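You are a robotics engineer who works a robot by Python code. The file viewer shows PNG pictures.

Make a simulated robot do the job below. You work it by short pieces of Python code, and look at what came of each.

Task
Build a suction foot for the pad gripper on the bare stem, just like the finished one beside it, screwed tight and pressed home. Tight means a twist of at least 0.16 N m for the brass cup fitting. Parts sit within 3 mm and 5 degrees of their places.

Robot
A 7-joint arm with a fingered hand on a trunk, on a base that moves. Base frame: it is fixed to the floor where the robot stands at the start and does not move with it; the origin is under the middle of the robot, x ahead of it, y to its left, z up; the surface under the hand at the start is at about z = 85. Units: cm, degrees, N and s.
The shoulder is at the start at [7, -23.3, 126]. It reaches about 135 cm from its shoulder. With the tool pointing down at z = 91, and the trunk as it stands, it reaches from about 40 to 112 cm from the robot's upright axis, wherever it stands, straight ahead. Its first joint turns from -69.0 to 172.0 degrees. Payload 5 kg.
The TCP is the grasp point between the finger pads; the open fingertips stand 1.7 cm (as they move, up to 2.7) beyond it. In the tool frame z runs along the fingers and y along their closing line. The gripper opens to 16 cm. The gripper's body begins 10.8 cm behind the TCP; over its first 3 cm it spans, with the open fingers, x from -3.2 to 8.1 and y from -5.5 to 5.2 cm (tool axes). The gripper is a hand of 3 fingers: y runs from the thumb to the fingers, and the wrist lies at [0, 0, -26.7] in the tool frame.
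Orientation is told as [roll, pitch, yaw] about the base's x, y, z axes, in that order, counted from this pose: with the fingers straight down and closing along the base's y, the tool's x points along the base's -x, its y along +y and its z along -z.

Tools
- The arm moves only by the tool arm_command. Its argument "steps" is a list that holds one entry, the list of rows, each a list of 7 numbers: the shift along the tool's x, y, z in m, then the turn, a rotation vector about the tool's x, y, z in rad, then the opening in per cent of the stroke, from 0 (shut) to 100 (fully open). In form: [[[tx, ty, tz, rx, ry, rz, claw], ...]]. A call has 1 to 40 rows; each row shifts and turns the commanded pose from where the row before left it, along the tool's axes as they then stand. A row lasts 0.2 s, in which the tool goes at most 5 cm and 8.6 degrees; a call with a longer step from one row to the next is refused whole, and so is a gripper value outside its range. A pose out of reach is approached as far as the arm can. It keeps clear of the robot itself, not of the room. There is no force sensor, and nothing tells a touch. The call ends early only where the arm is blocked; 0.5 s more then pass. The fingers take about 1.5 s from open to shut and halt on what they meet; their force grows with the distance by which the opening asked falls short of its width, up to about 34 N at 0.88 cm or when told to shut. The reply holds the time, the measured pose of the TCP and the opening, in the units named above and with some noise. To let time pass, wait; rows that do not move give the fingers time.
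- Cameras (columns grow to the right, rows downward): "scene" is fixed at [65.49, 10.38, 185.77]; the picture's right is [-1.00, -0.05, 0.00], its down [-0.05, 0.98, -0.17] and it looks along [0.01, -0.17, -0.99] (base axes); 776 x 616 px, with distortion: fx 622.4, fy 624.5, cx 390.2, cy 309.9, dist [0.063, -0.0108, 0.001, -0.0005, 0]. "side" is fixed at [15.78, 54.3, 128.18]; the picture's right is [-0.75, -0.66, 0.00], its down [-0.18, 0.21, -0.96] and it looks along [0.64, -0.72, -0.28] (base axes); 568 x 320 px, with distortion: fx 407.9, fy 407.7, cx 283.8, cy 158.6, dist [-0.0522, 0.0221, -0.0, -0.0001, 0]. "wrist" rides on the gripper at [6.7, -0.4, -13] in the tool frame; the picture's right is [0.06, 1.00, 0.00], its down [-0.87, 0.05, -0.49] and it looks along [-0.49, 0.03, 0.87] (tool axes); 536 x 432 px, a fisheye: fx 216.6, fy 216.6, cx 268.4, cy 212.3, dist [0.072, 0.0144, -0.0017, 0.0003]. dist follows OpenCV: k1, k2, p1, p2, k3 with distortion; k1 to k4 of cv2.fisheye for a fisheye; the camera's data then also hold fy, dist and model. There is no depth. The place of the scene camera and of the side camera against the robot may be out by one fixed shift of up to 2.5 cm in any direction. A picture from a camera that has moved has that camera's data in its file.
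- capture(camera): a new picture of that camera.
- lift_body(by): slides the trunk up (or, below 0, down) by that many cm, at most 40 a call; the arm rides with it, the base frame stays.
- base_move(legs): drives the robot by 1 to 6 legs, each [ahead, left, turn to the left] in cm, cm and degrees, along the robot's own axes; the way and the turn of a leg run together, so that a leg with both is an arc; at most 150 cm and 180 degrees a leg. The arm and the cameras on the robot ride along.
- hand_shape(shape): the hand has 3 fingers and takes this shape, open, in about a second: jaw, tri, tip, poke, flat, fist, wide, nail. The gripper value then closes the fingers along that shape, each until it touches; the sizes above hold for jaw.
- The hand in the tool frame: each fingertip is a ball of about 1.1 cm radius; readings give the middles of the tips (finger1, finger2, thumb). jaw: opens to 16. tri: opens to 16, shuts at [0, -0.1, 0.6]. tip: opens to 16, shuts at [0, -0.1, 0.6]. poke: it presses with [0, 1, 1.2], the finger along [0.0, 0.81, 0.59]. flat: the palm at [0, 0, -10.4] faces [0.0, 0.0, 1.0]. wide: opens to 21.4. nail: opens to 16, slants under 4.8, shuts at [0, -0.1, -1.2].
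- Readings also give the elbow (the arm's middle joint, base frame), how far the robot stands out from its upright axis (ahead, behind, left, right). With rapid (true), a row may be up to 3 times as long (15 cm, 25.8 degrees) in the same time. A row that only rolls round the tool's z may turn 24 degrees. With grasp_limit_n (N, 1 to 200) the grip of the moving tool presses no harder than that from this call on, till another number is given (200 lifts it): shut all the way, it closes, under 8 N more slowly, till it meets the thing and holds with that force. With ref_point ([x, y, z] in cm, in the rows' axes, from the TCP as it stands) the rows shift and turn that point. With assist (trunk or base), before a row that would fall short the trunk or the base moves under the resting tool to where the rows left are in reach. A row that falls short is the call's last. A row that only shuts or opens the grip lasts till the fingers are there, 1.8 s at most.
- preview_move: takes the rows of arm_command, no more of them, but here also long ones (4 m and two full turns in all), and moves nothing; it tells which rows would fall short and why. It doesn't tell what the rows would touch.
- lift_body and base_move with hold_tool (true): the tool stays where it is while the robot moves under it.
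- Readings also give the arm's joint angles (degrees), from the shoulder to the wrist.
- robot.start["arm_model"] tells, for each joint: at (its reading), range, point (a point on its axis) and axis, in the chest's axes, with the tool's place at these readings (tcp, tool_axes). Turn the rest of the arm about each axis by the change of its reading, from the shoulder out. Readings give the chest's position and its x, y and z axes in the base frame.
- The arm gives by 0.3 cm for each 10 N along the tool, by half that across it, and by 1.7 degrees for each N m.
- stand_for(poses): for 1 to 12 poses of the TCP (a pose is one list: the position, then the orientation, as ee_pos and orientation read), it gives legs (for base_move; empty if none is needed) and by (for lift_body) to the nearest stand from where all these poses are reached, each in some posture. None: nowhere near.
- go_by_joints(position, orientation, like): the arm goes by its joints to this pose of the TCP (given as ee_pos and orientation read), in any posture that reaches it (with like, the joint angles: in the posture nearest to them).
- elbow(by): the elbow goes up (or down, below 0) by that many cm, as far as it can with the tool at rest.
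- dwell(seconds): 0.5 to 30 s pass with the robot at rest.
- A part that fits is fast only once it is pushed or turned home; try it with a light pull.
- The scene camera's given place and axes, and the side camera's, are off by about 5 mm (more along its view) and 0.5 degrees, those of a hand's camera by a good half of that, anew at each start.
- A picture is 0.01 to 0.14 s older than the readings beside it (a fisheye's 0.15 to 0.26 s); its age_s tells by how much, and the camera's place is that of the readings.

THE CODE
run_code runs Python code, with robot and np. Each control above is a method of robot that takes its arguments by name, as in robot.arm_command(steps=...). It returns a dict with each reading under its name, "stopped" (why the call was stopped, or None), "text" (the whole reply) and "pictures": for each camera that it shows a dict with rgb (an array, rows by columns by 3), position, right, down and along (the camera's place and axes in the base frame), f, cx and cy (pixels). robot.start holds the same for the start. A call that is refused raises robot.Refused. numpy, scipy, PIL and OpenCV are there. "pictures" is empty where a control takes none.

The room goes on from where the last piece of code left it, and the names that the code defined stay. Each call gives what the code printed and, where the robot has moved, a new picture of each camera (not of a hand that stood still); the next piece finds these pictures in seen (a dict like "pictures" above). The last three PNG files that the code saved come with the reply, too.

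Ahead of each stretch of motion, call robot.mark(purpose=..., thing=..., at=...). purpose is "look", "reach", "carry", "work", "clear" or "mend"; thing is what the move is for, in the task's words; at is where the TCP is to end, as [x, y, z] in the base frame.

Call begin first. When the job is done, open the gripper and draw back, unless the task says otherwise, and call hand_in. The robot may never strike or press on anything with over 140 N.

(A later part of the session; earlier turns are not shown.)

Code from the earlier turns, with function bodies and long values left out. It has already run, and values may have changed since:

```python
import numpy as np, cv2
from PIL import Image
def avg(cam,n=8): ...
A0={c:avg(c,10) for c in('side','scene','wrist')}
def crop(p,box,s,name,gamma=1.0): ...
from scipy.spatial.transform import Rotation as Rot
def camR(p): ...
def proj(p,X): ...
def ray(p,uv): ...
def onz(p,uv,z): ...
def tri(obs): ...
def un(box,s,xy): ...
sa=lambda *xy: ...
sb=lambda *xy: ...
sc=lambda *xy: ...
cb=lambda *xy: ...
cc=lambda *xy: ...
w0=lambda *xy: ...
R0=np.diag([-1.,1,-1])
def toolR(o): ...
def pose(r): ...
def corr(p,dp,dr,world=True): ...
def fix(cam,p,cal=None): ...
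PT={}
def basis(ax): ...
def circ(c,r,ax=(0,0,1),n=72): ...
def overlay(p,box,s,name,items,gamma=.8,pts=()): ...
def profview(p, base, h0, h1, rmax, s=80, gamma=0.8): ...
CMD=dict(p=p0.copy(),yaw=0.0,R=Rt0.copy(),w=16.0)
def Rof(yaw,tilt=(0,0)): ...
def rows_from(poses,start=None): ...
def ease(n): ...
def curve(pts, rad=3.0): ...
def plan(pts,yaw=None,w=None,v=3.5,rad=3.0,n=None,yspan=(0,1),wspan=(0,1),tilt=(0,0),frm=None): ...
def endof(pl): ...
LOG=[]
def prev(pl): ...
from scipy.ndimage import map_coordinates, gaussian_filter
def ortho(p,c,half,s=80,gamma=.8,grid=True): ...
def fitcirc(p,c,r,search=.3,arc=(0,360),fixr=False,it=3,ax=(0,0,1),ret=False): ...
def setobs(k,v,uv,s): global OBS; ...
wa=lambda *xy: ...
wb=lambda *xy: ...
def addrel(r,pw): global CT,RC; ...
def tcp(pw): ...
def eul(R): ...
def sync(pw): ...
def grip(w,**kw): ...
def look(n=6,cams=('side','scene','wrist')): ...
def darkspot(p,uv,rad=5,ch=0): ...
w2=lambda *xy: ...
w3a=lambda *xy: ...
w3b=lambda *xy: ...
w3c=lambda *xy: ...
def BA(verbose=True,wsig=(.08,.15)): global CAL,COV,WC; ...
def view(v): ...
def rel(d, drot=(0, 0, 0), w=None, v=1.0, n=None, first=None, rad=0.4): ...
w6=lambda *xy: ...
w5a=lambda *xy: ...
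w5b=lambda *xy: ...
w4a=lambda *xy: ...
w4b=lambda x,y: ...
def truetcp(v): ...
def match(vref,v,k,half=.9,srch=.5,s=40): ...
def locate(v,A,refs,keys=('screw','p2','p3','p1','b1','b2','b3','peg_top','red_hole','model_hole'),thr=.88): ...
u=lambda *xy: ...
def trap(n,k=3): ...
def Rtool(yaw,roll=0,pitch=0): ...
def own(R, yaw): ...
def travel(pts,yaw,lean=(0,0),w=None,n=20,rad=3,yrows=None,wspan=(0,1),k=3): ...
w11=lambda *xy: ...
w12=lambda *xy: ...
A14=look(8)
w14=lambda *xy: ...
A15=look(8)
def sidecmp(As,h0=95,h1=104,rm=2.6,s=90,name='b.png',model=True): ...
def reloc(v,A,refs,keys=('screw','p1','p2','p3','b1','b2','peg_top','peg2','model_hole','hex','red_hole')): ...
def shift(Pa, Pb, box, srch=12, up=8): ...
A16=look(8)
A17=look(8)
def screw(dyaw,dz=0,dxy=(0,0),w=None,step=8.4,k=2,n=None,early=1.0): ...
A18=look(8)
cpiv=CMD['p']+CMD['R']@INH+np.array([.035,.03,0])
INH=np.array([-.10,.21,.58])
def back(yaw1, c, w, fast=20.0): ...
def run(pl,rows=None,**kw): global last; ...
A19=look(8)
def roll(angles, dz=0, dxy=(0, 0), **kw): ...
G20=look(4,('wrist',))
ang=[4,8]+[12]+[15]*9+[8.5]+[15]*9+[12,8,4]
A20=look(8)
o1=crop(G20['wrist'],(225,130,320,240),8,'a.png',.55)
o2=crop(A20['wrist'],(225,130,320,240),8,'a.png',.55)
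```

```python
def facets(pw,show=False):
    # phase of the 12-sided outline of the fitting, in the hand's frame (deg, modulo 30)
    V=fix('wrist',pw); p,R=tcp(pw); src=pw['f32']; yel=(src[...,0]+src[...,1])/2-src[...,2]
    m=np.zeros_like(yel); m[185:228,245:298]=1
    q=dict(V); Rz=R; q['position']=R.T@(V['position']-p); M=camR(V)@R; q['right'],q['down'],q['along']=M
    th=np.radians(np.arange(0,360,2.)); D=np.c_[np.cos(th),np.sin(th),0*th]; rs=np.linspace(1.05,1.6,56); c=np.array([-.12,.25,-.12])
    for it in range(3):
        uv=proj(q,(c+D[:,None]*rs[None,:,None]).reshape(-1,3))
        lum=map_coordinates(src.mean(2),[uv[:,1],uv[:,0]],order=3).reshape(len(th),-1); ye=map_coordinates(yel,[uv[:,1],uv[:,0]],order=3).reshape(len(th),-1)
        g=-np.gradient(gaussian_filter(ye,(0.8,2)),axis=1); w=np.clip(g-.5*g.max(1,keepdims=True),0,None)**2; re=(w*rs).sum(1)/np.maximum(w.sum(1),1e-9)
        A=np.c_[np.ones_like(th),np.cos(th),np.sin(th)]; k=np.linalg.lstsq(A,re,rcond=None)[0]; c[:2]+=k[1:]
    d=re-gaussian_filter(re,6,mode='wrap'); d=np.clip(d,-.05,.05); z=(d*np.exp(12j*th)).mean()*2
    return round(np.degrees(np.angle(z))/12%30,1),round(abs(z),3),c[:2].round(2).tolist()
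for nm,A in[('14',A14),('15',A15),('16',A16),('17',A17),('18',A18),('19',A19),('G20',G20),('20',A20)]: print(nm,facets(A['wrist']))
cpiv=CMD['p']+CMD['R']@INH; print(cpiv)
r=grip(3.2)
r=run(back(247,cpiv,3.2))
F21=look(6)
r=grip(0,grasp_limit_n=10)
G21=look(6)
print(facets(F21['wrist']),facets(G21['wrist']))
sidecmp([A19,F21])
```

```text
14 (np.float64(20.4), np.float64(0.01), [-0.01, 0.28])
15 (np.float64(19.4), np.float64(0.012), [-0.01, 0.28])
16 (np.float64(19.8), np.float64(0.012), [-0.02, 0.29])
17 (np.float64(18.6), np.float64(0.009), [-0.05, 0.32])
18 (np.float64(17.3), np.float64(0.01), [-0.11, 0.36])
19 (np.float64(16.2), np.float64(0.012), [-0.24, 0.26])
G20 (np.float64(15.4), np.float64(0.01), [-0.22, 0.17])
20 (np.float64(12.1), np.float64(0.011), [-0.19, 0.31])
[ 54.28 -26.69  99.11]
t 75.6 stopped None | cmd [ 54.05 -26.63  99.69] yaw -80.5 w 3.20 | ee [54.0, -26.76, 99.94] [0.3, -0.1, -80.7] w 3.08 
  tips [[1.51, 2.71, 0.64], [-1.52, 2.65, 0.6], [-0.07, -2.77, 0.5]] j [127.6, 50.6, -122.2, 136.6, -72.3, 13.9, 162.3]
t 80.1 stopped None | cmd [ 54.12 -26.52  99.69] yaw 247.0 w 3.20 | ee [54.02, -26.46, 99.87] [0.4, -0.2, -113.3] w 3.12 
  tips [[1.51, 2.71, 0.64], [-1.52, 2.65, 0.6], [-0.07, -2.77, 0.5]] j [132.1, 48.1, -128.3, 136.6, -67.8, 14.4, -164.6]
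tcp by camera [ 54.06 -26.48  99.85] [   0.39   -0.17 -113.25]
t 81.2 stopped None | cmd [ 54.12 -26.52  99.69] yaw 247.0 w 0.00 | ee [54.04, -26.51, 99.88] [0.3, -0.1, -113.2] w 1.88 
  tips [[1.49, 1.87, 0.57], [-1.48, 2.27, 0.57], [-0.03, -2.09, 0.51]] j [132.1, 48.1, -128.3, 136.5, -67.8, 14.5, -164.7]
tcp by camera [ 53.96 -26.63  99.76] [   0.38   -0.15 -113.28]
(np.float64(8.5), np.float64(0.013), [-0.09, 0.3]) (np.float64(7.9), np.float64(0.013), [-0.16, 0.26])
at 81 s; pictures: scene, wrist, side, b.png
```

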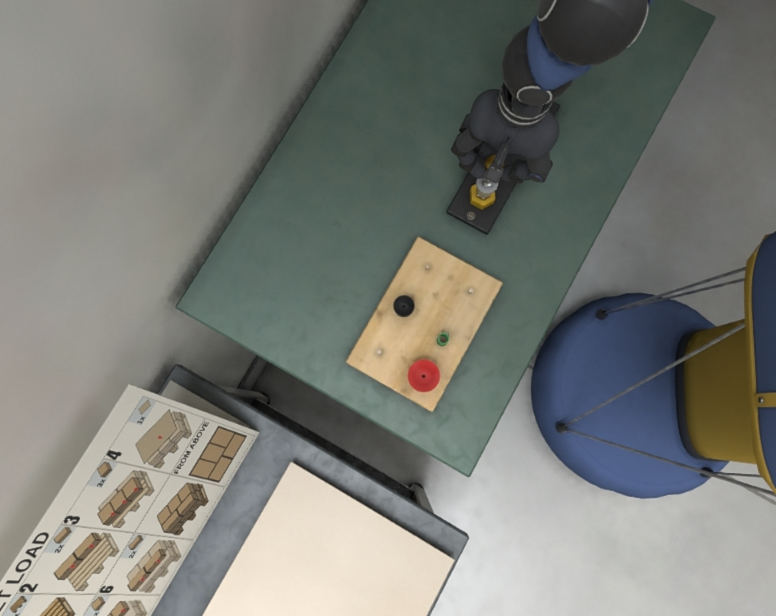

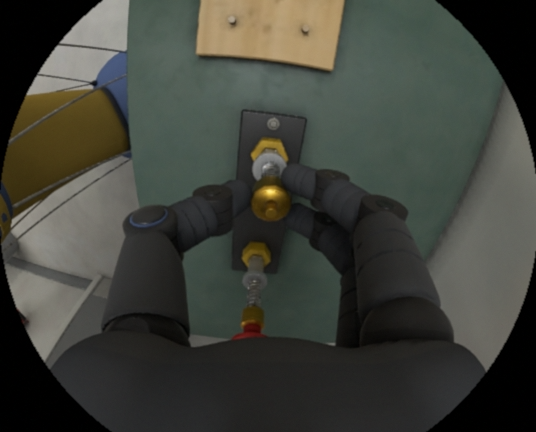

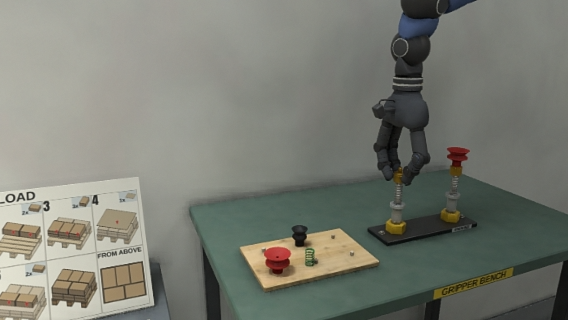

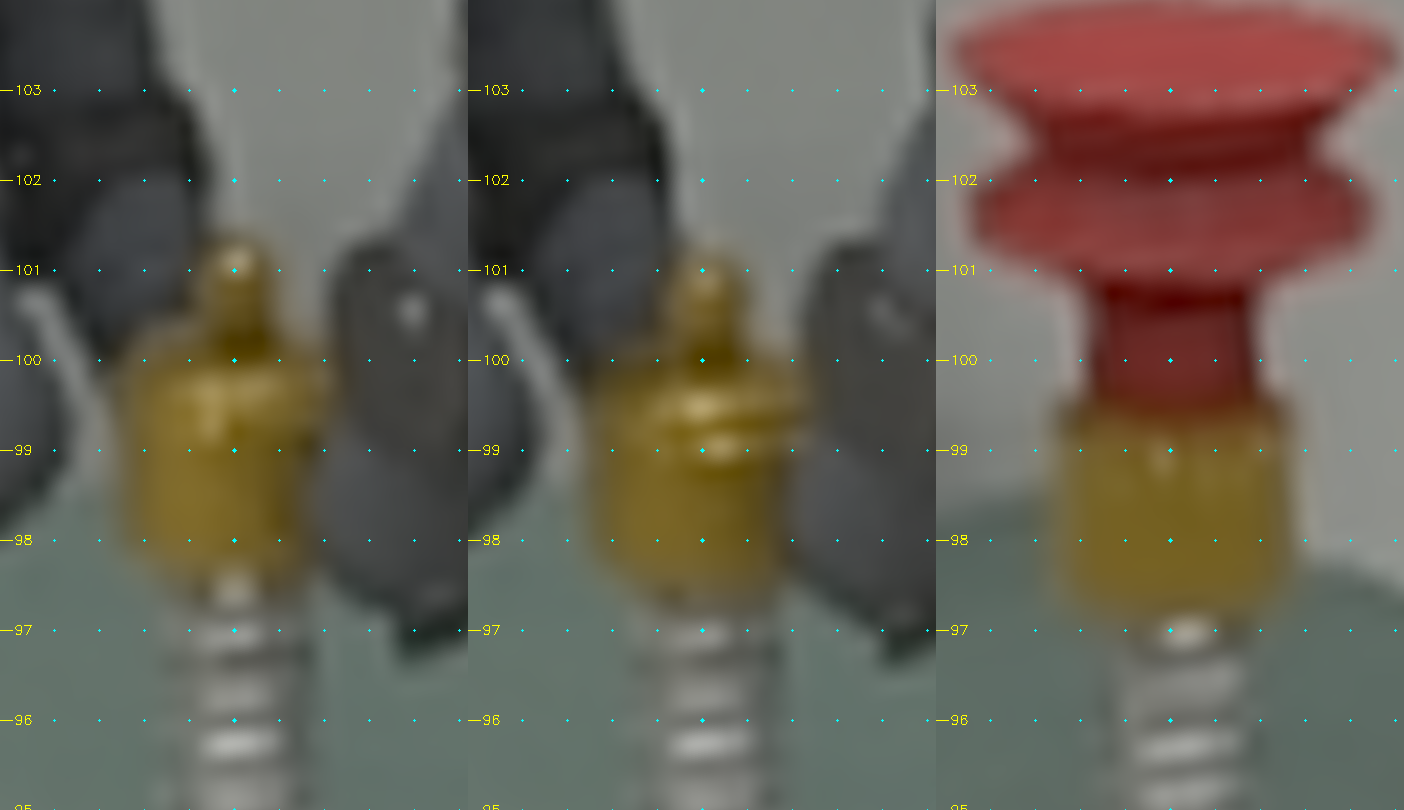

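```python
INH=np.array([-.14,.23,.58])
ang=[4,8,12]+[15]*8+[12,8,4]; print(sum(ang))
r=roll(ang,-.15)
A22=look(8)
print(facets(G21['wrist']),facets(A22['wrist']))
sidecmp([F21,A22])
p22,R22=reloc('w22',A22,['w17','w18','w12'])
```

```text
168
t 85.1 stopped None | cmd [ 54.48 -26.92  99.54] yaw 79.0 w 0.00 | ee [54.42, -27.0, 99.67] [-0.2, -0.2, 79.0] w 1.88 
  tips [[1.49, 1.62, 0.47], [-1.55, 2.16, 0.62], [-0.05, -1.99, 0.5]] j [129.5, 49.9, -125.3, 135.9, -70.3, 14.1, 1.8]
tcp by camera [ 54.43 -26.96  99.71] [-0.23 -0.06 78.86]
(np.float64(7.9), np.float64(0.013), [-0.16, 0.26]) (np.float64(3.2), np.float64(0.014), [-0.21, 0.37])
w22 {'peg_top': 0.95}
w22 true tcp [ 54.33 -26.95  99.71] [-0.13 -0.04 78.96] axis offset [-0.11 -0.03]
at 85 s; pictures: scene, wrist, side, b.png
```

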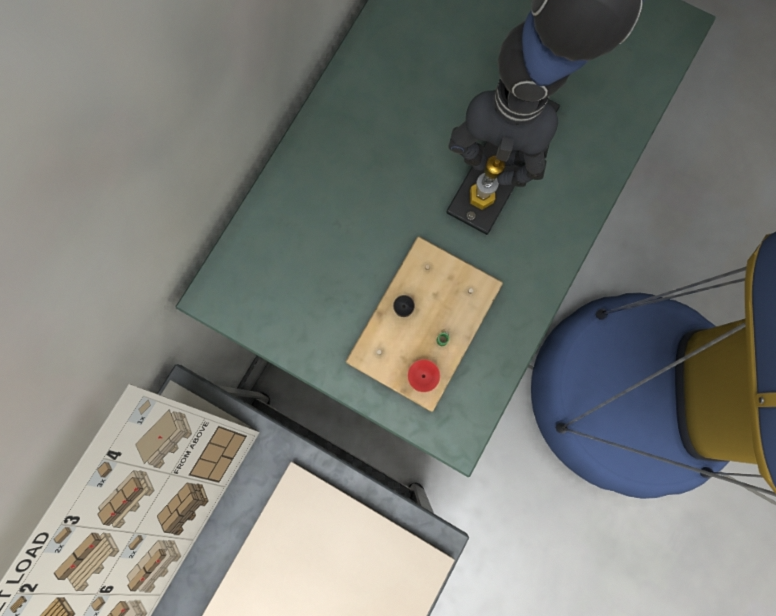

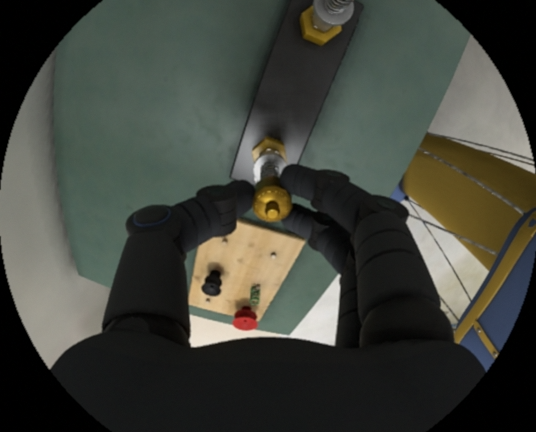

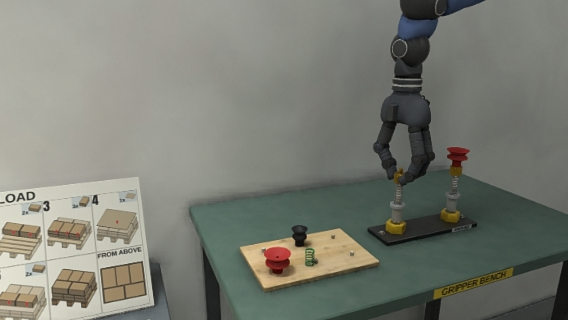

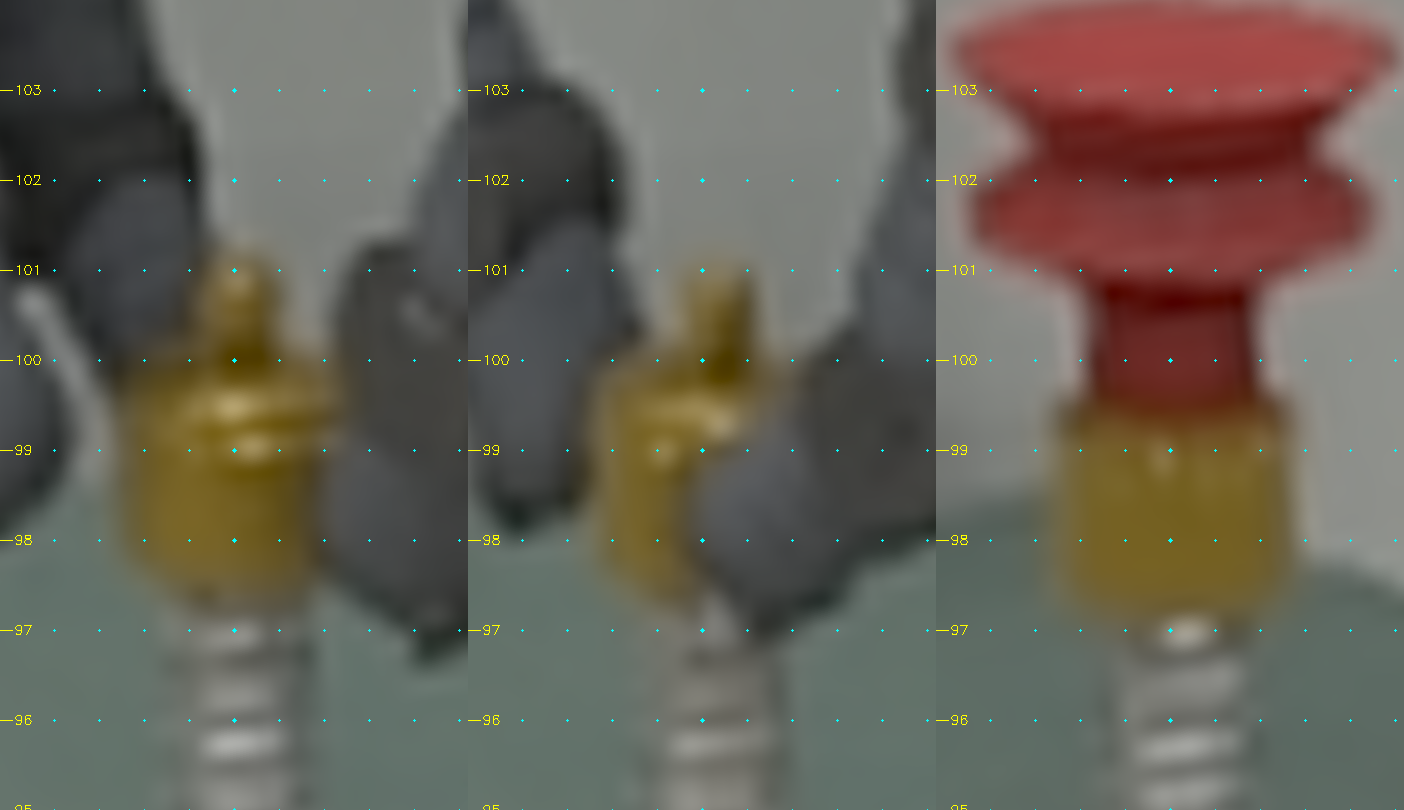

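```python
ang=[4,8]+[12]*3+[8]; print(sum(ang))
r=roll([4,8,12,14,14,14,12,8,4],-.05,(.09,.02))
A23=look(8)
print(facets(A22['wrist']),facets(A23['wrist']))
sidecmp([A22,A23])
p23,R23=reloc('w23',A23,['w3','w4','w5','w18'])
o1=crop(A22['wrist'],(225,130,320,240),8,'a.png',.55); o2=crop(A23['wrist'],(225,130,320,240),8,'a.png',.55)
Image.fromarray(np.clip(np.hstack([o1,o2]),0,255).astype(np.uint8)).save('a.png')
```

```text
56
t 87.3 stopped None | cmd [ 54.19 -26.91  99.49] yaw -11.0 w 0.00 | ee [54.2, -26.97, 99.56] [0.1, 0.0, -11.5] w 1.87 
  tips [[1.49, 1.62, 0.47], [-1.55, 2.16, 0.62], [-0.04, -1.94, 0.48]] j [128.2, 50.5, -123.7, 136.1, -71.5, 14.0, 92.3]
tcp by camera [ 54.23 -26.92  99.58] [  0.16  -0.   -11.55]
(np.float64(3.2), np.float64(0.014), [-0.21, 0.38]) (np.float64(1.6), np.float64(0.01), [-0.2, 0.37])
w23 {'p2': 0.98, 'p3': 0.99, 'b2': 1.0, 'peg_top': 0.98, 'model_hole': 0.99, 'red_hole': 0.99}
w23 true tcp [ 54.13 -26.94  99.54] [  0.03   0.02 -11.11] axis offset [ 0.07 -0.  ]
at 87 s; pictures: scene, wrist, side, b.png, a.png
```

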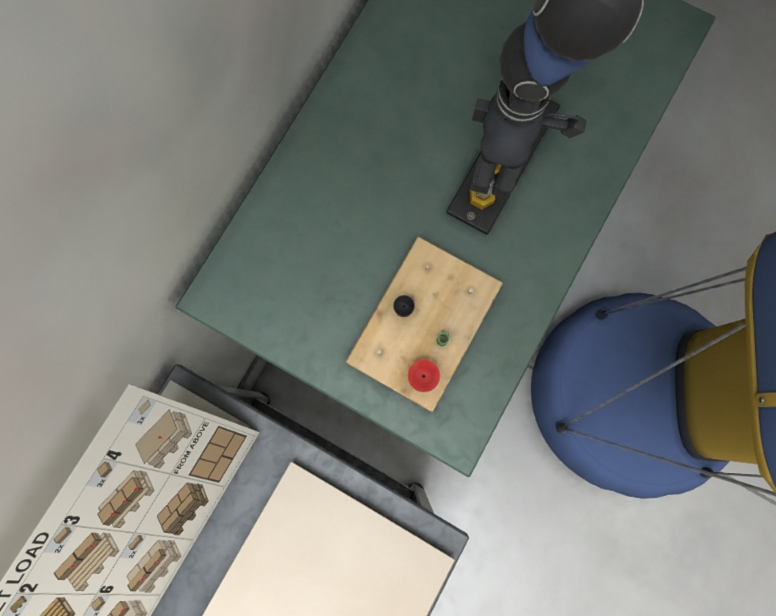

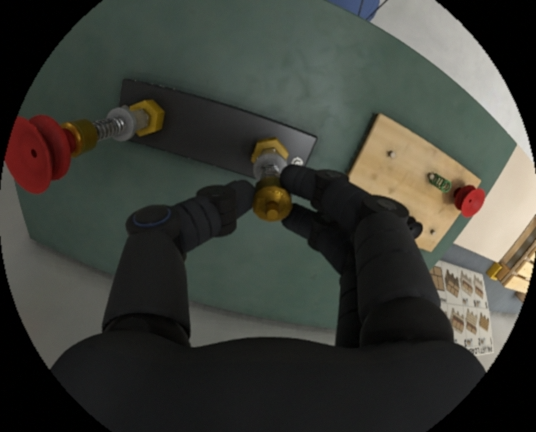

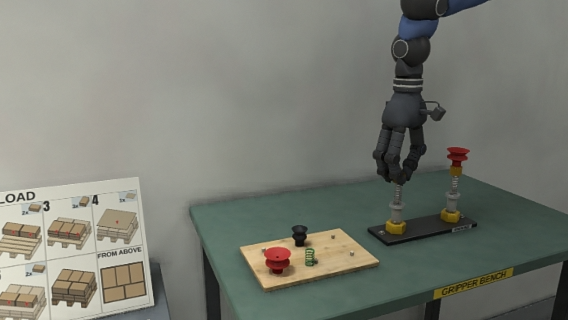

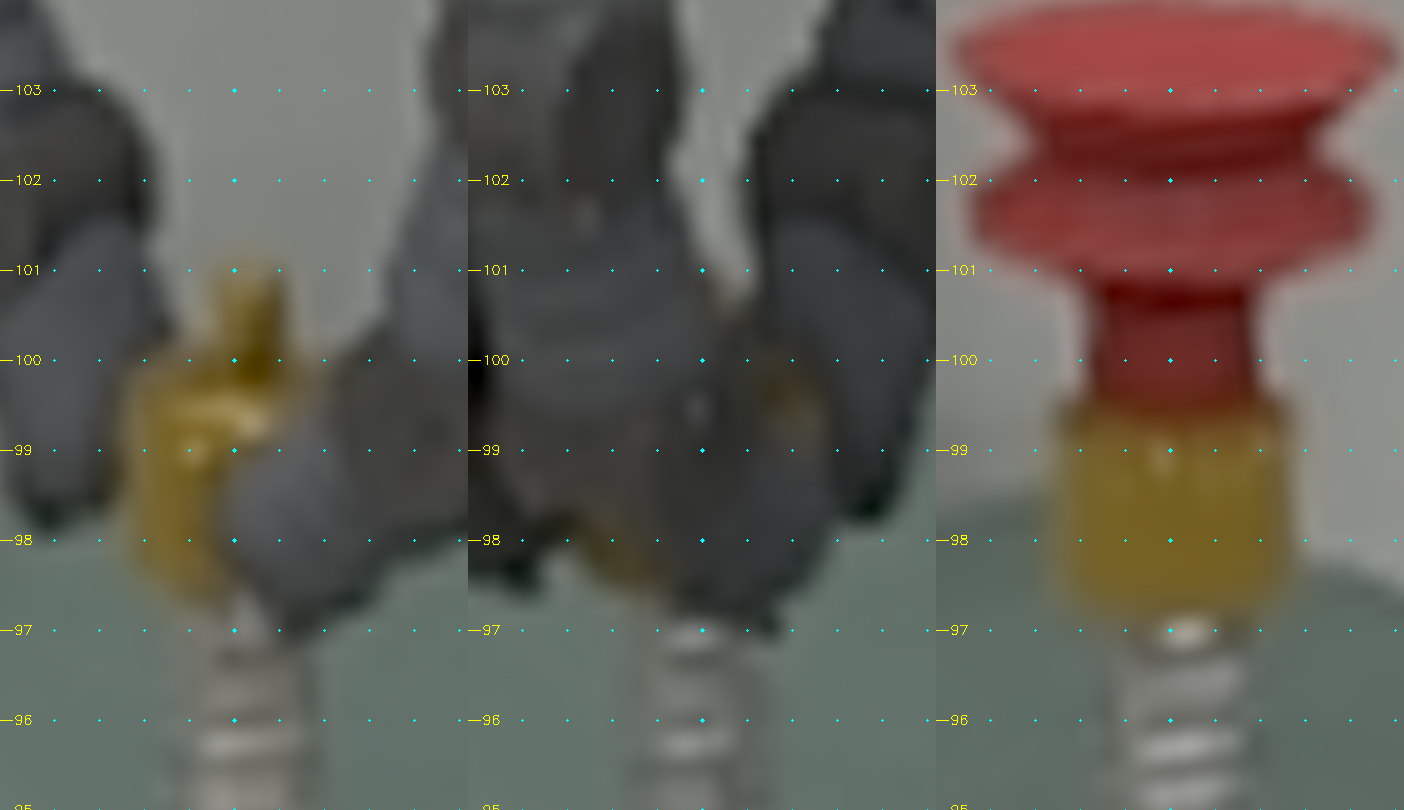

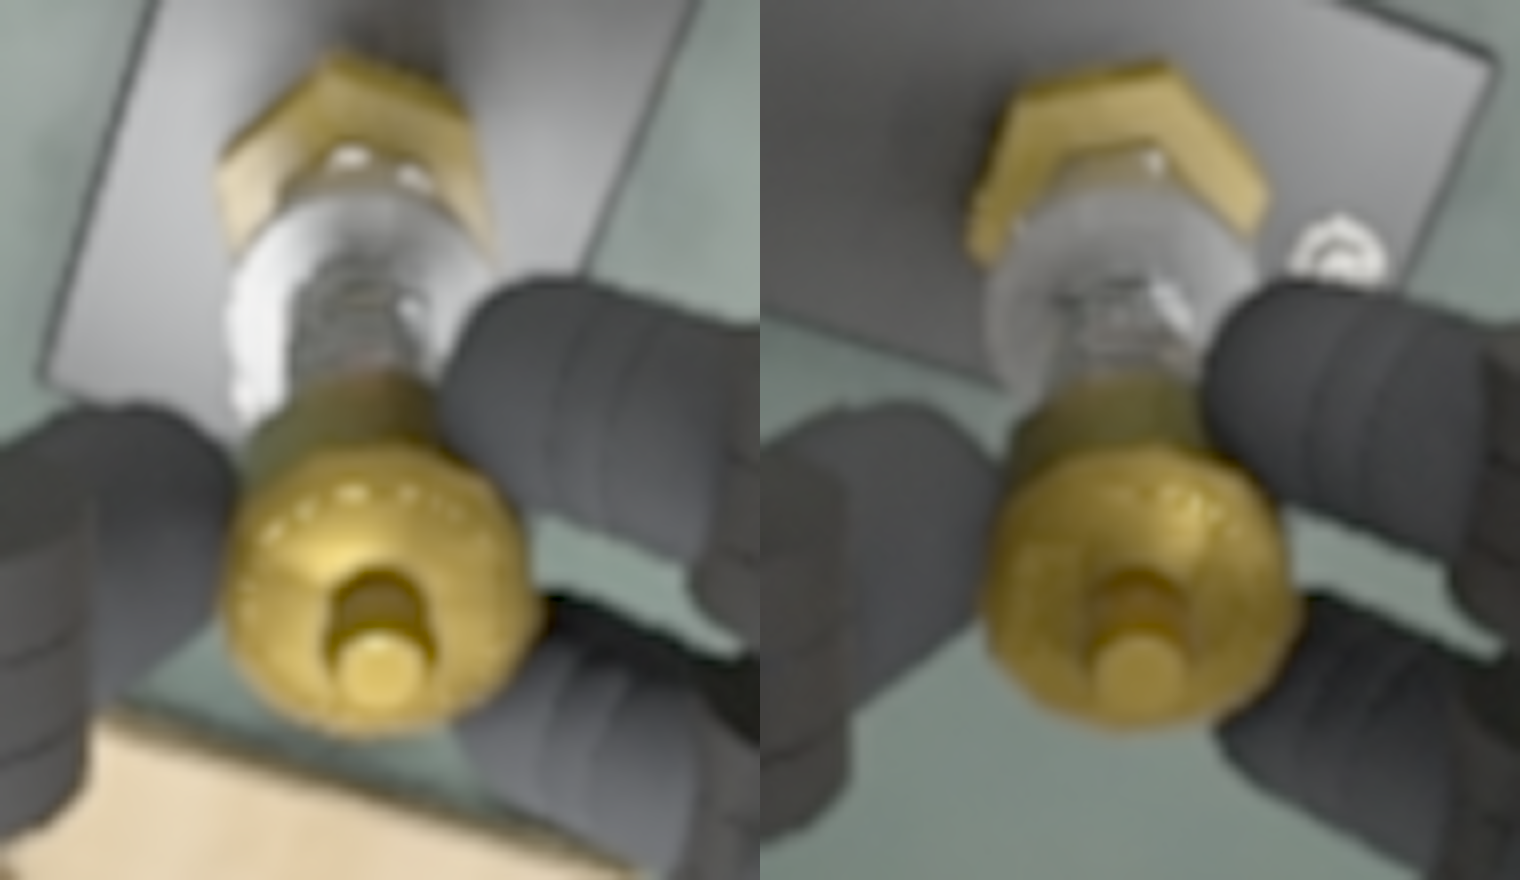

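```python
r=roll([4,8,12,13,13,12,8,4],-.04,(-.02,0))
A24=look(8)
print(facets(A23['wrist']),facets(A24['wrist']))
sidecmp([A20,A24])
p24,R24=reloc('w24',A24,['w18','w20'])
o1=crop(A20['wrist'],(225,130,320,240),8,'a.png',.55); o2=crop(A24['wrist'],(225,130,320,240),8,'a.png',.55)
Image.fromarray(np.clip(np.hstack([o1,o2]),0,255).astype(np.uint8)).save('a.png')
```

```text
t 89.3 stopped None | cmd [ 54.11 -26.6   99.45] yaw -85.0 w 0.00 | ee [54.06, -26.5, 99.58] [0.1, 0.0, -85.3] w 1.69 
  tips [[1.48, 1.72, 0.62], [-1.55, 2.16, 0.62], [-0.04, -1.94, 0.48]] j [127.1, 50.5, -122.2, 136.4, -72.2, 13.7, 166.8]
tcp by camera [ 54.02 -26.55  99.6 ] [  0.18   0.06 -85.27]
(np.float64(1.6), np.float64(0.01), [-0.2, 0.36]) (np.float64(3.1), np.float64(0.009), [-0.21, 0.35])
w24 {'screw': 0.98, 'p2': 0.99, 'b1': 1.0, 'b2': 1.0, 'peg_top': 0.99}
w24 true tcp [ 53.96 -26.55  99.57] [ -0.11   0.04 -84.69] axis offset [-0.05  0.07]
at 89 s; pictures: scene, wrist, side, b.png, a.png
```

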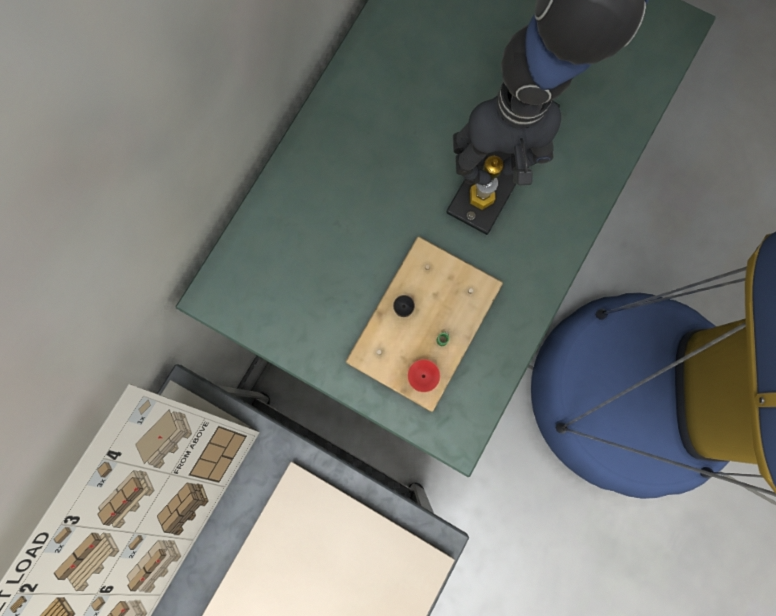

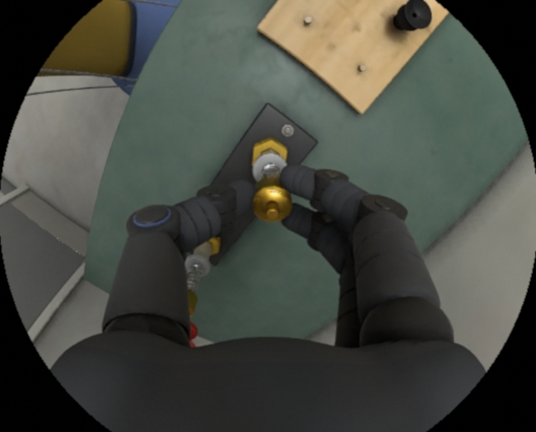

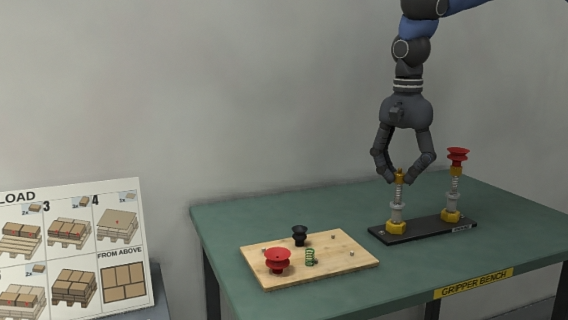

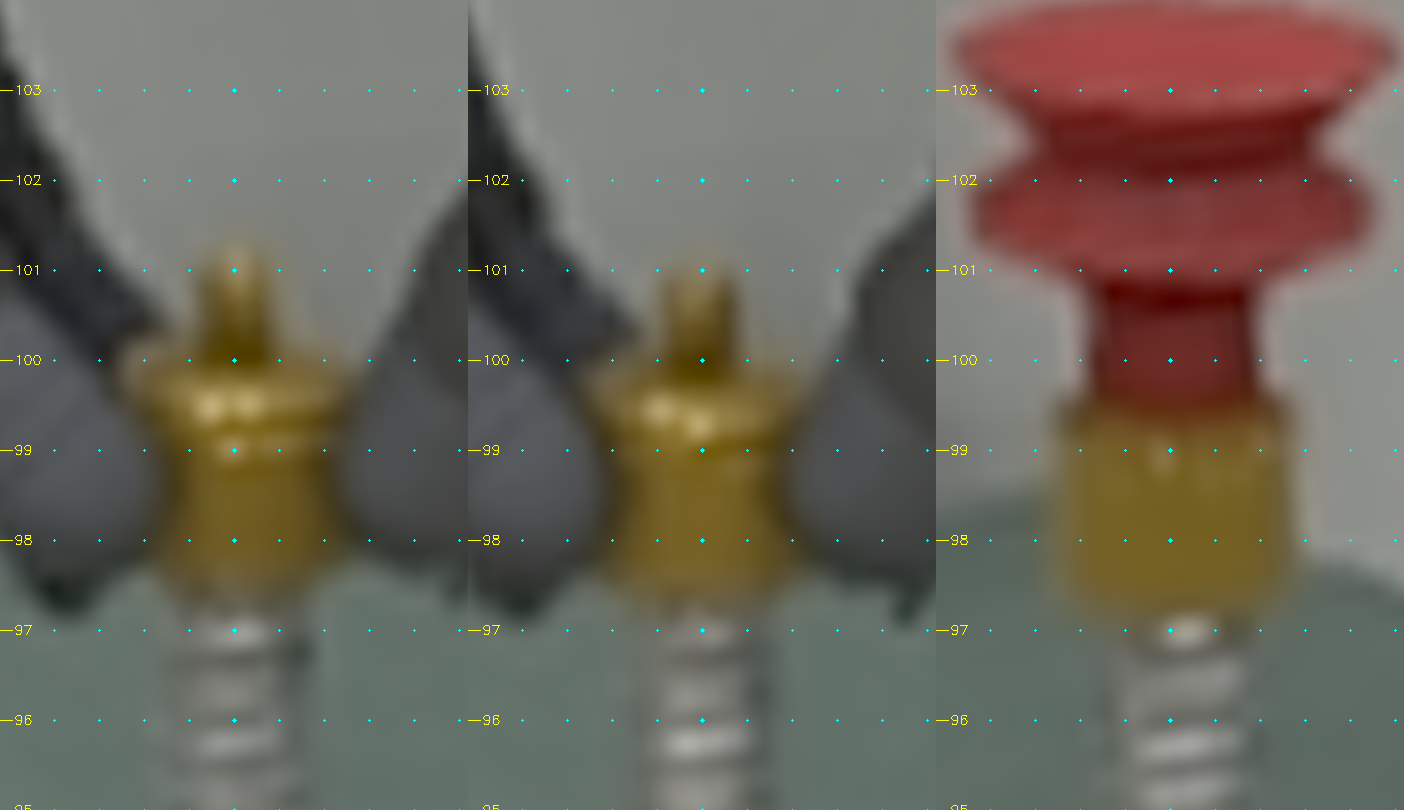

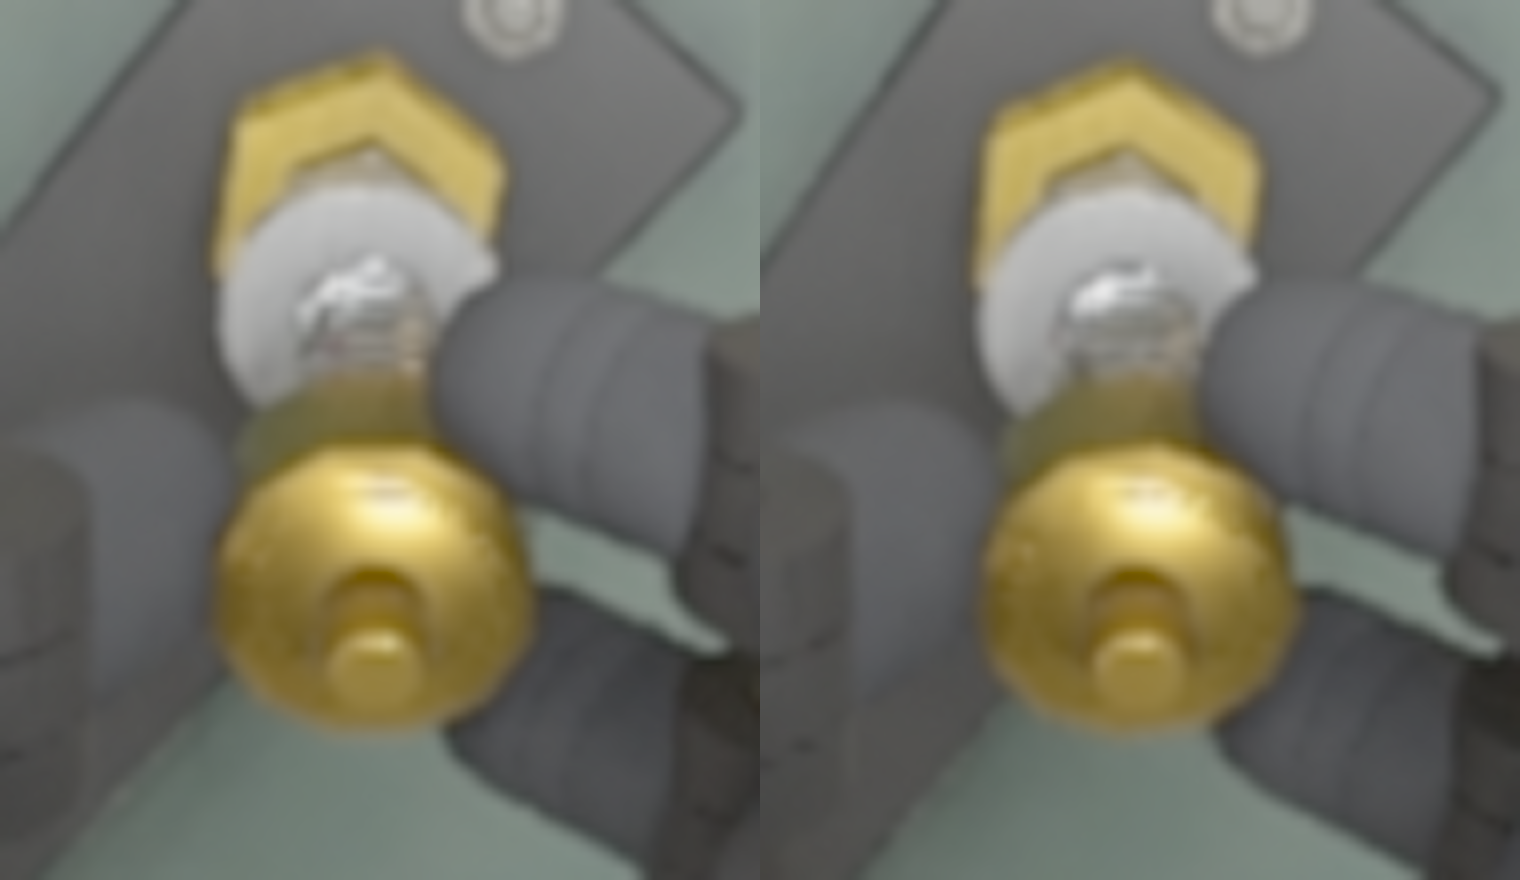

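```python
def yprof(p,base,xr=(-.9,-.35),zs=np.arange(96.2,102.2,.02)):
    base=np.array(base,float); w=np.cross(base-p['position'],[0,0,1.]); w/=np.linalg.norm(w); xs=np.linspace(*xr,9); XX,ZZ=np.meshgrid(xs,zs)
    uv=proj(p,np.c_[base[0]+XX.ravel()*w[0],base[1]+XX.ravel()*w[1],ZZ.ravel()]); s=p['f32']; y=(s[...,0]+s[...,1])/2-s[...,2]
    return zs,map_coordinates(y,[uv[:,1],uv[:,0]],order=3).reshape(XX.shape).mean(1)
def edges(p,base,dx=0):
    out=[]
    for xr in[(-.75+dx,.75+dx),(-.25+dx,.25+dx)]:
        z,y=yprof(p,base,xr); lo=np.median(y[:20]); hi=np.median(y[(z>97.9)&(z<98.7)]) if y[(z>97.9)&(z<98.1)].mean()>40 else y.max(); i=np.argmax(y>(lo+hi)/2); out.append(z[i])
    z,y=yprof(p,base,(-.25+dx,.25+dx)); i=len(z)-1-np.argmax(y[::-1]>25); return np.round(out+[z[i]],2)
ST=(PT['hex'][:2]+PT['stem_top'][:2])/2
for nm,A,dx in[('17',A17,-.15),('18',A18,.15),('19',A19,0),('20',A20,0),('21',F21,0),('22',A22,.15),('24',A24,-.03)]: print(nm,edges(fix('side',A['side']),(*ST,0),dx))
print('model',edges(fix('side',A24['side']),PT['model_rim']),edges(fix('side',A0['side']),PT['model_rim']))
for k in('hex','flange','model_flange','model_rim','stem_top'): print(k,PT[k])
print([(v,np.round(WC[v][3:],2).tolist()) for v in WC][-8:])
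```

```text
17 [ 97.7  97.7 101.4]
18 [ 97.58  97.58 101.22]
19 [ 97.6   97.58 101.26]
20 [ 97.5  97.5 101.2]
21 [ 97.48  97.46 101.12]
22 [ 98.94  99.06 101.  ]
24 [ 97.36  97.38 101.  ]
model [ 97.18  97.16 101.7 ] [ 97.2   97.18 102.18]
hex [ 54.24 -26.74  87.93]
flange [ 54.25 -26.75  92.67]
model_flange [ 47.01 -41.05  92.64]
model_rim [ 47.   -41.05 103.49]
stem_top [ 54.25 -26.73  98.9 ]
[('w16', [0.01, 0.0, -0.06]), ('w17', [0.13, -0.04, 0.16]), ('w18', [0.08, 0.08, -0.08]), ('w19', [-0.03, 0.08, -0.02]), ('w20', [-0.08, 0.12, 0.09]), ('w22', [0.0, -0.12, 0.02]), ('w23', [-0.03, -0.1, 0.43]), ('w24', [0.0, -0.03, 0.65])]
at 89 s; pictures: none, as the robot has not moved
```

```python
cpiv=CMD['p']+CMD['R']@INH+np.array([.02,-.02,0]); print(cpiv)
INH=np.array([-.10,.23,.58])
r=grip(3.2)
r=run(back(247,cpiv,3.2))
F25=look(6)
r=grip(0,grasp_limit_n=10)
G25=look(6)
print(facets(F25['wrist']),facets(G25['wrist']),edges(fix('side',F25['side']),(*ST,0)))
r=roll([4,8,12,14,14,14,14,14,12,8,4][:],-.05)
A25=look(8)
print(facets(A25['wrist']),edges(fix('side',A25['side']),(*ST,0)))
sidecmp([F25,A25])
p25,R25=reloc('w25',A25,['w17','w12'])
o1=crop(G25['wrist'],(225,130,320,240),8,'a.png',.55); o2=crop(A25['wrist'],(225,130,320,240),8,'a.png',.55)
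Image.fromarray(np.clip(np.hstack([o1,o2]),0,255).astype(np.uint8)).save('a.png')
```

```text
[ 54.37 -26.74  98.87]
t 90.4 stopped None | cmd [ 54.11 -26.6   99.45] yaw -85.0 w 3.20 | ee [54.08, -26.61, 99.38] [0.0, 0.0, -85.1] w 3.27 
  tips [[1.52, 2.63, 0.62], [-1.56, 2.59, 0.6], [0.03, -2.82, 0.54]] j [127.1, 50.5, -122.3, 136.4, -72.2, 13.7, 166.6]
t 95.1 stopped None | cmd [ 54.2  -26.55  99.45] yaw 247.0 w 3.20 | ee [54.03, -26.57, 99.4] [0.1, 0.0, -113.2] w 3.28 
  tips [[1.52, 2.63, 0.62], [-1.56, 2.59, 0.6], [0.03, -2.82, 0.54]] j [131.6, 48.2, -128.8, 136.4, -67.3, 13.9, -165.1]
tcp by camera [ 54.01 -26.54  99.4 ] [   0.08   -0.05 -113.25]
t 96.2 stopped None | cmd [ 54.2  -26.55  99.45] yaw 247.0 w 0.00 | ee [54.05, -26.61, 99.45] [0.0, -0.1, -113.3] w 1.95 
  tips [[1.49, 2.07, 0.6], [-1.52, 2.05, 0.63], [0.03, -2.07, 0.51]] j [131.6, 48.3, -128.7, 136.4, -67.4, 14.0, -165.0]
tcp by camera [ 54.04 -26.57  99.45] [   0.07   -0.02 -113.36]
(np.float64(4.3), np.float64(0.012), [-0.17, 0.2]) (np.float64(4.8), np.float64(0.017), [-0.21, 0.29]) [ 97.36  97.34 100.98]
t 98.8 stopped None | cmd [ 54.61 -26.67  99.4 ] yaw 129.0 w 0.00 | ee [54.67, -26.67, 99.37] [0.1, -0.1, 128.6] w 1.78 
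  tips [[1.43, 1.75, 0.45], [-1.52, 2.03, 0.58], [0.03, -2.04, 0.49]] j [129.5, 49.3, -125.9, 135.7, -69.6, 14.0, -47.6]
tcp by camera [ 54.66 -26.67  99.36] [ -0.12  -0.07 128.57]
(np.float64(5.0), np.float64(0.014), [-0.21, 0.41]) [ 97.3   97.28 100.94]
w25 {'screw': 0.98, 'b1': 1.0, 'b2': 0.89, 'model_hole': 0.99}
w25 true tcp [ 54.53 -26.71  99.33] [ -0.14  -0.23 129.23] axis offset [ 0.03 -0.04]
at 99 s; pictures: scene, wrist, side, b.png, a.png
```

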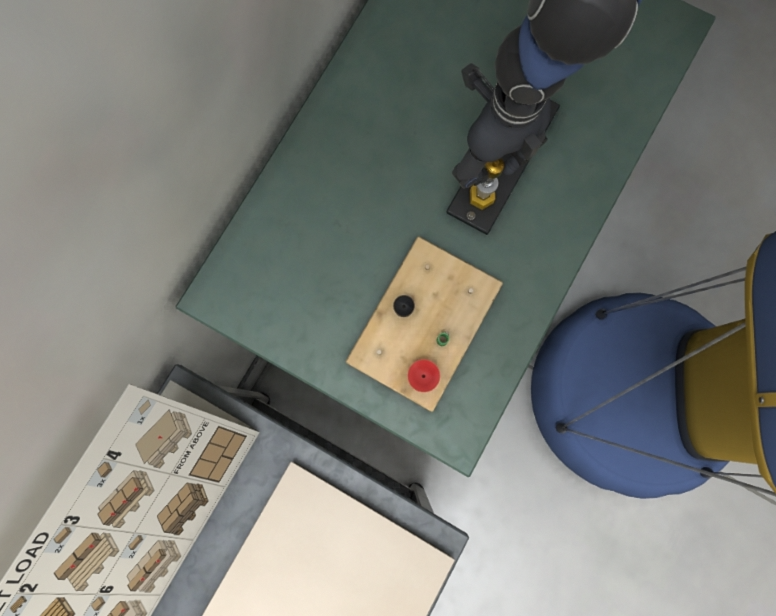

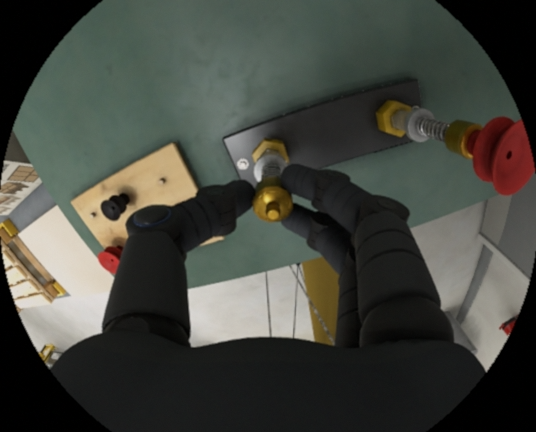

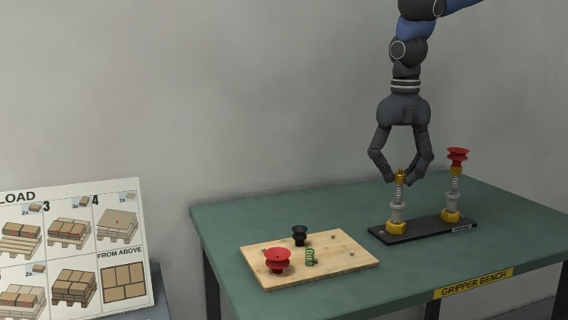

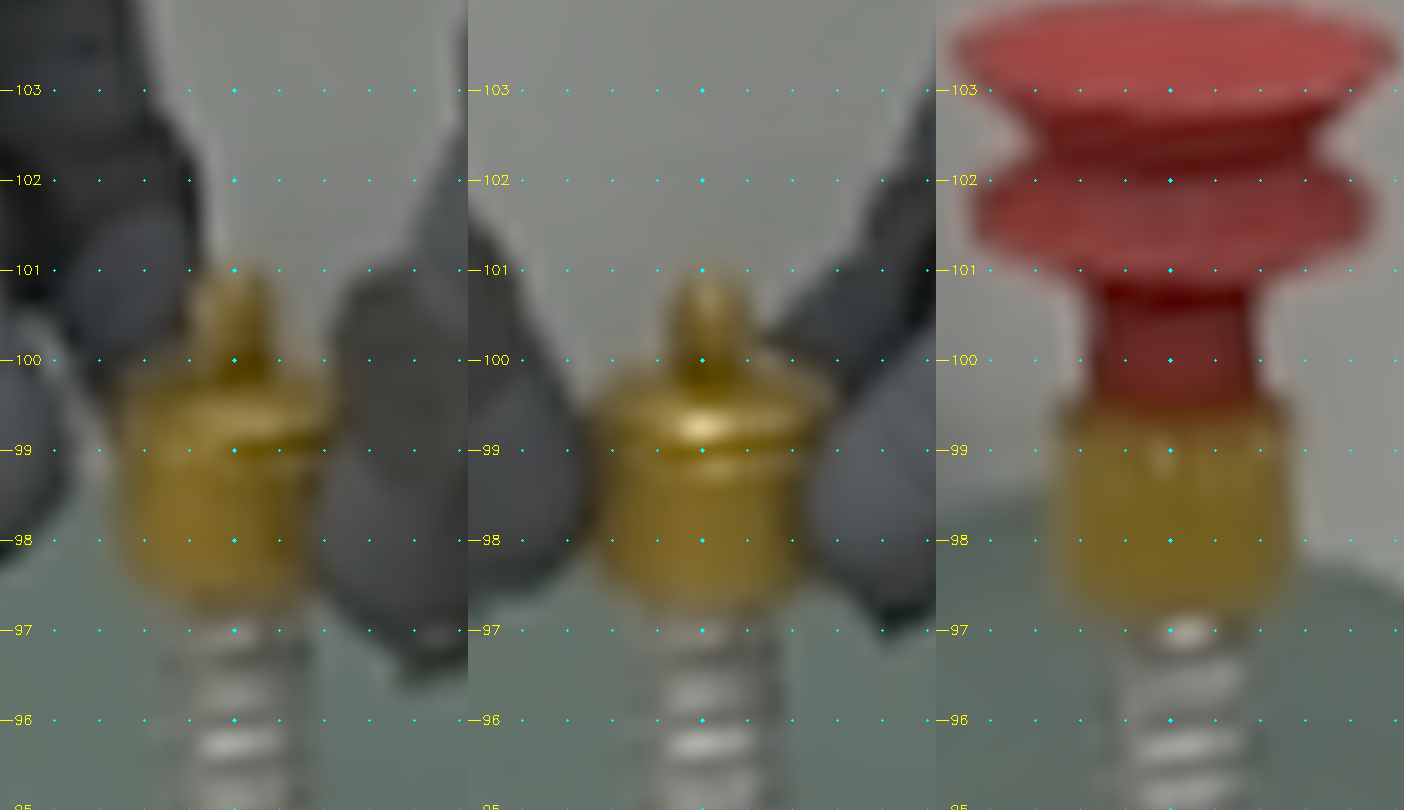

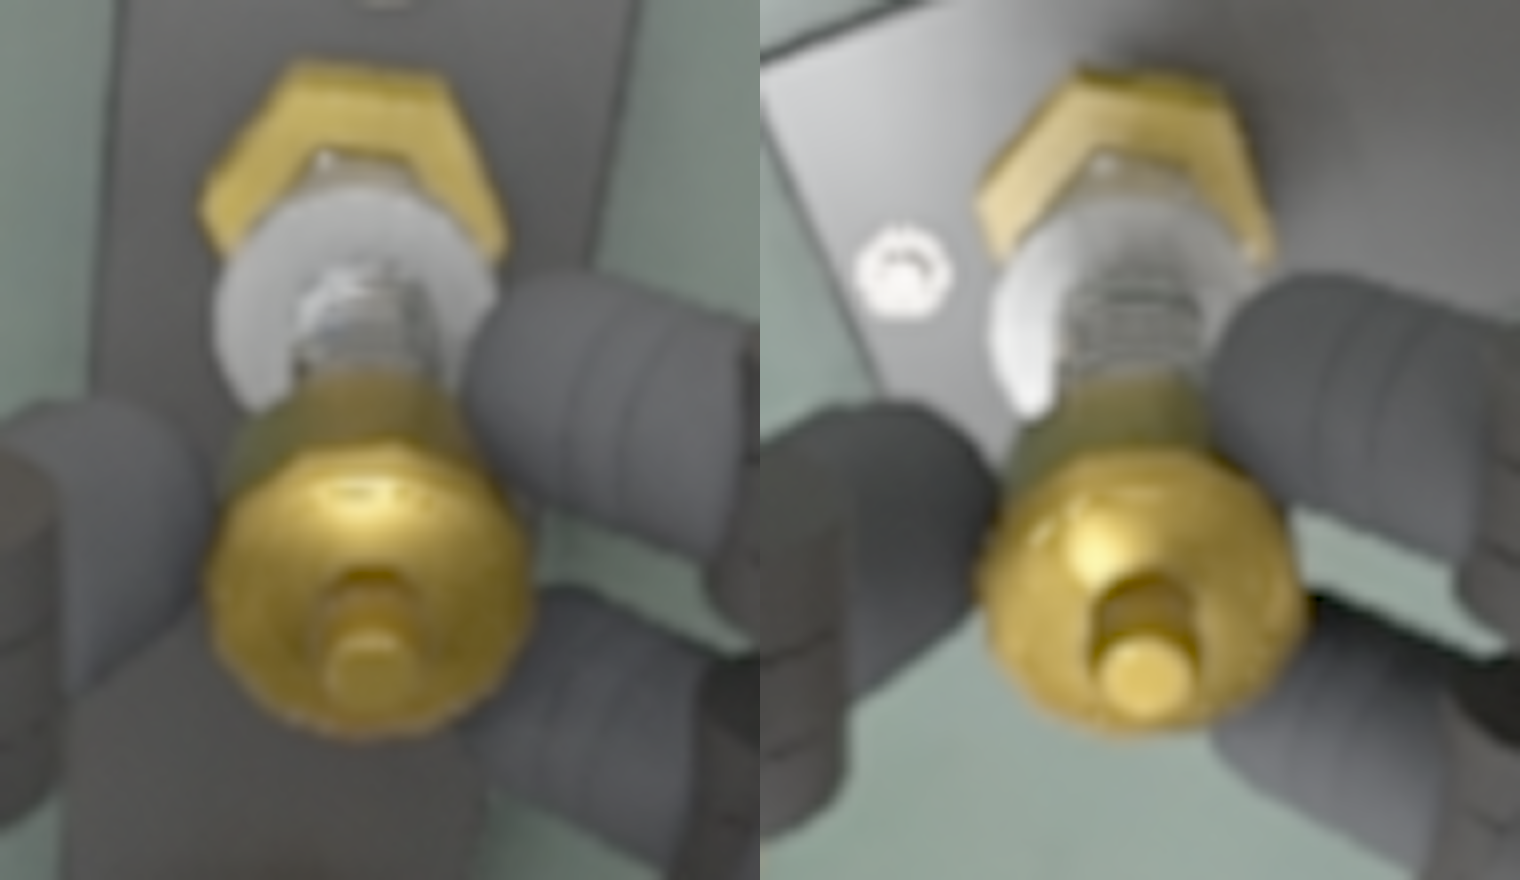

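```python
r=roll([4,8,12,14,15,14,14,12,8,4],-.04)
A26=look(8)
print(facets(A25['wrist']),facets(A26['wrist']),edges(fix('side',A26['side']),(*ST,0)))
sidecmp([A25,A26])
p26,R26=reloc('w26',A26,['w23','w4','w5'])
o1=crop(A25['wrist'],(225,130,320,240),8,'a.png',.55); o2=crop(A26['wrist'],(225,130,320,240),8,'a.png',.55)
Image.fromarray(np.clip(np.hstack([o1,o2]),0,255).astype(np.uint8)).save('a.png')
```

```text
t 101.1 stopped None | cmd [ 54.37 -26.99  99.36] yaw 24.0 w 0.00 | ee [54.4, -27.09, 99.4] [-0.1, -0.3, 23.8] w 1.78 
  tips [[1.43, 1.75, 0.45], [-1.52, 2.03, 0.58], [0.03, -2.04, 0.49]] j [128.5, 50.2, -124.3, 136.2, -71.0, 13.5, 57.0]
tcp by camera [ 54.39 -27.    99.48] [-0.1  -0.34 23.94]
(np.float64(4.9), np.float64(0.014), [-0.22, 0.43]) (np.float64(4.6), np.float64(0.015), [-0.22, 0.42]) [97.2  97.22 99.7 ]
w26 {'b2': 0.99}
w26 true tcp [ 54.16 -27.02  99.43] [-0.08 -0.07 24.06] axis offset [-0.11 -0.05]
at 101 s; pictures: scene, wrist, side, b.png, a.png
```

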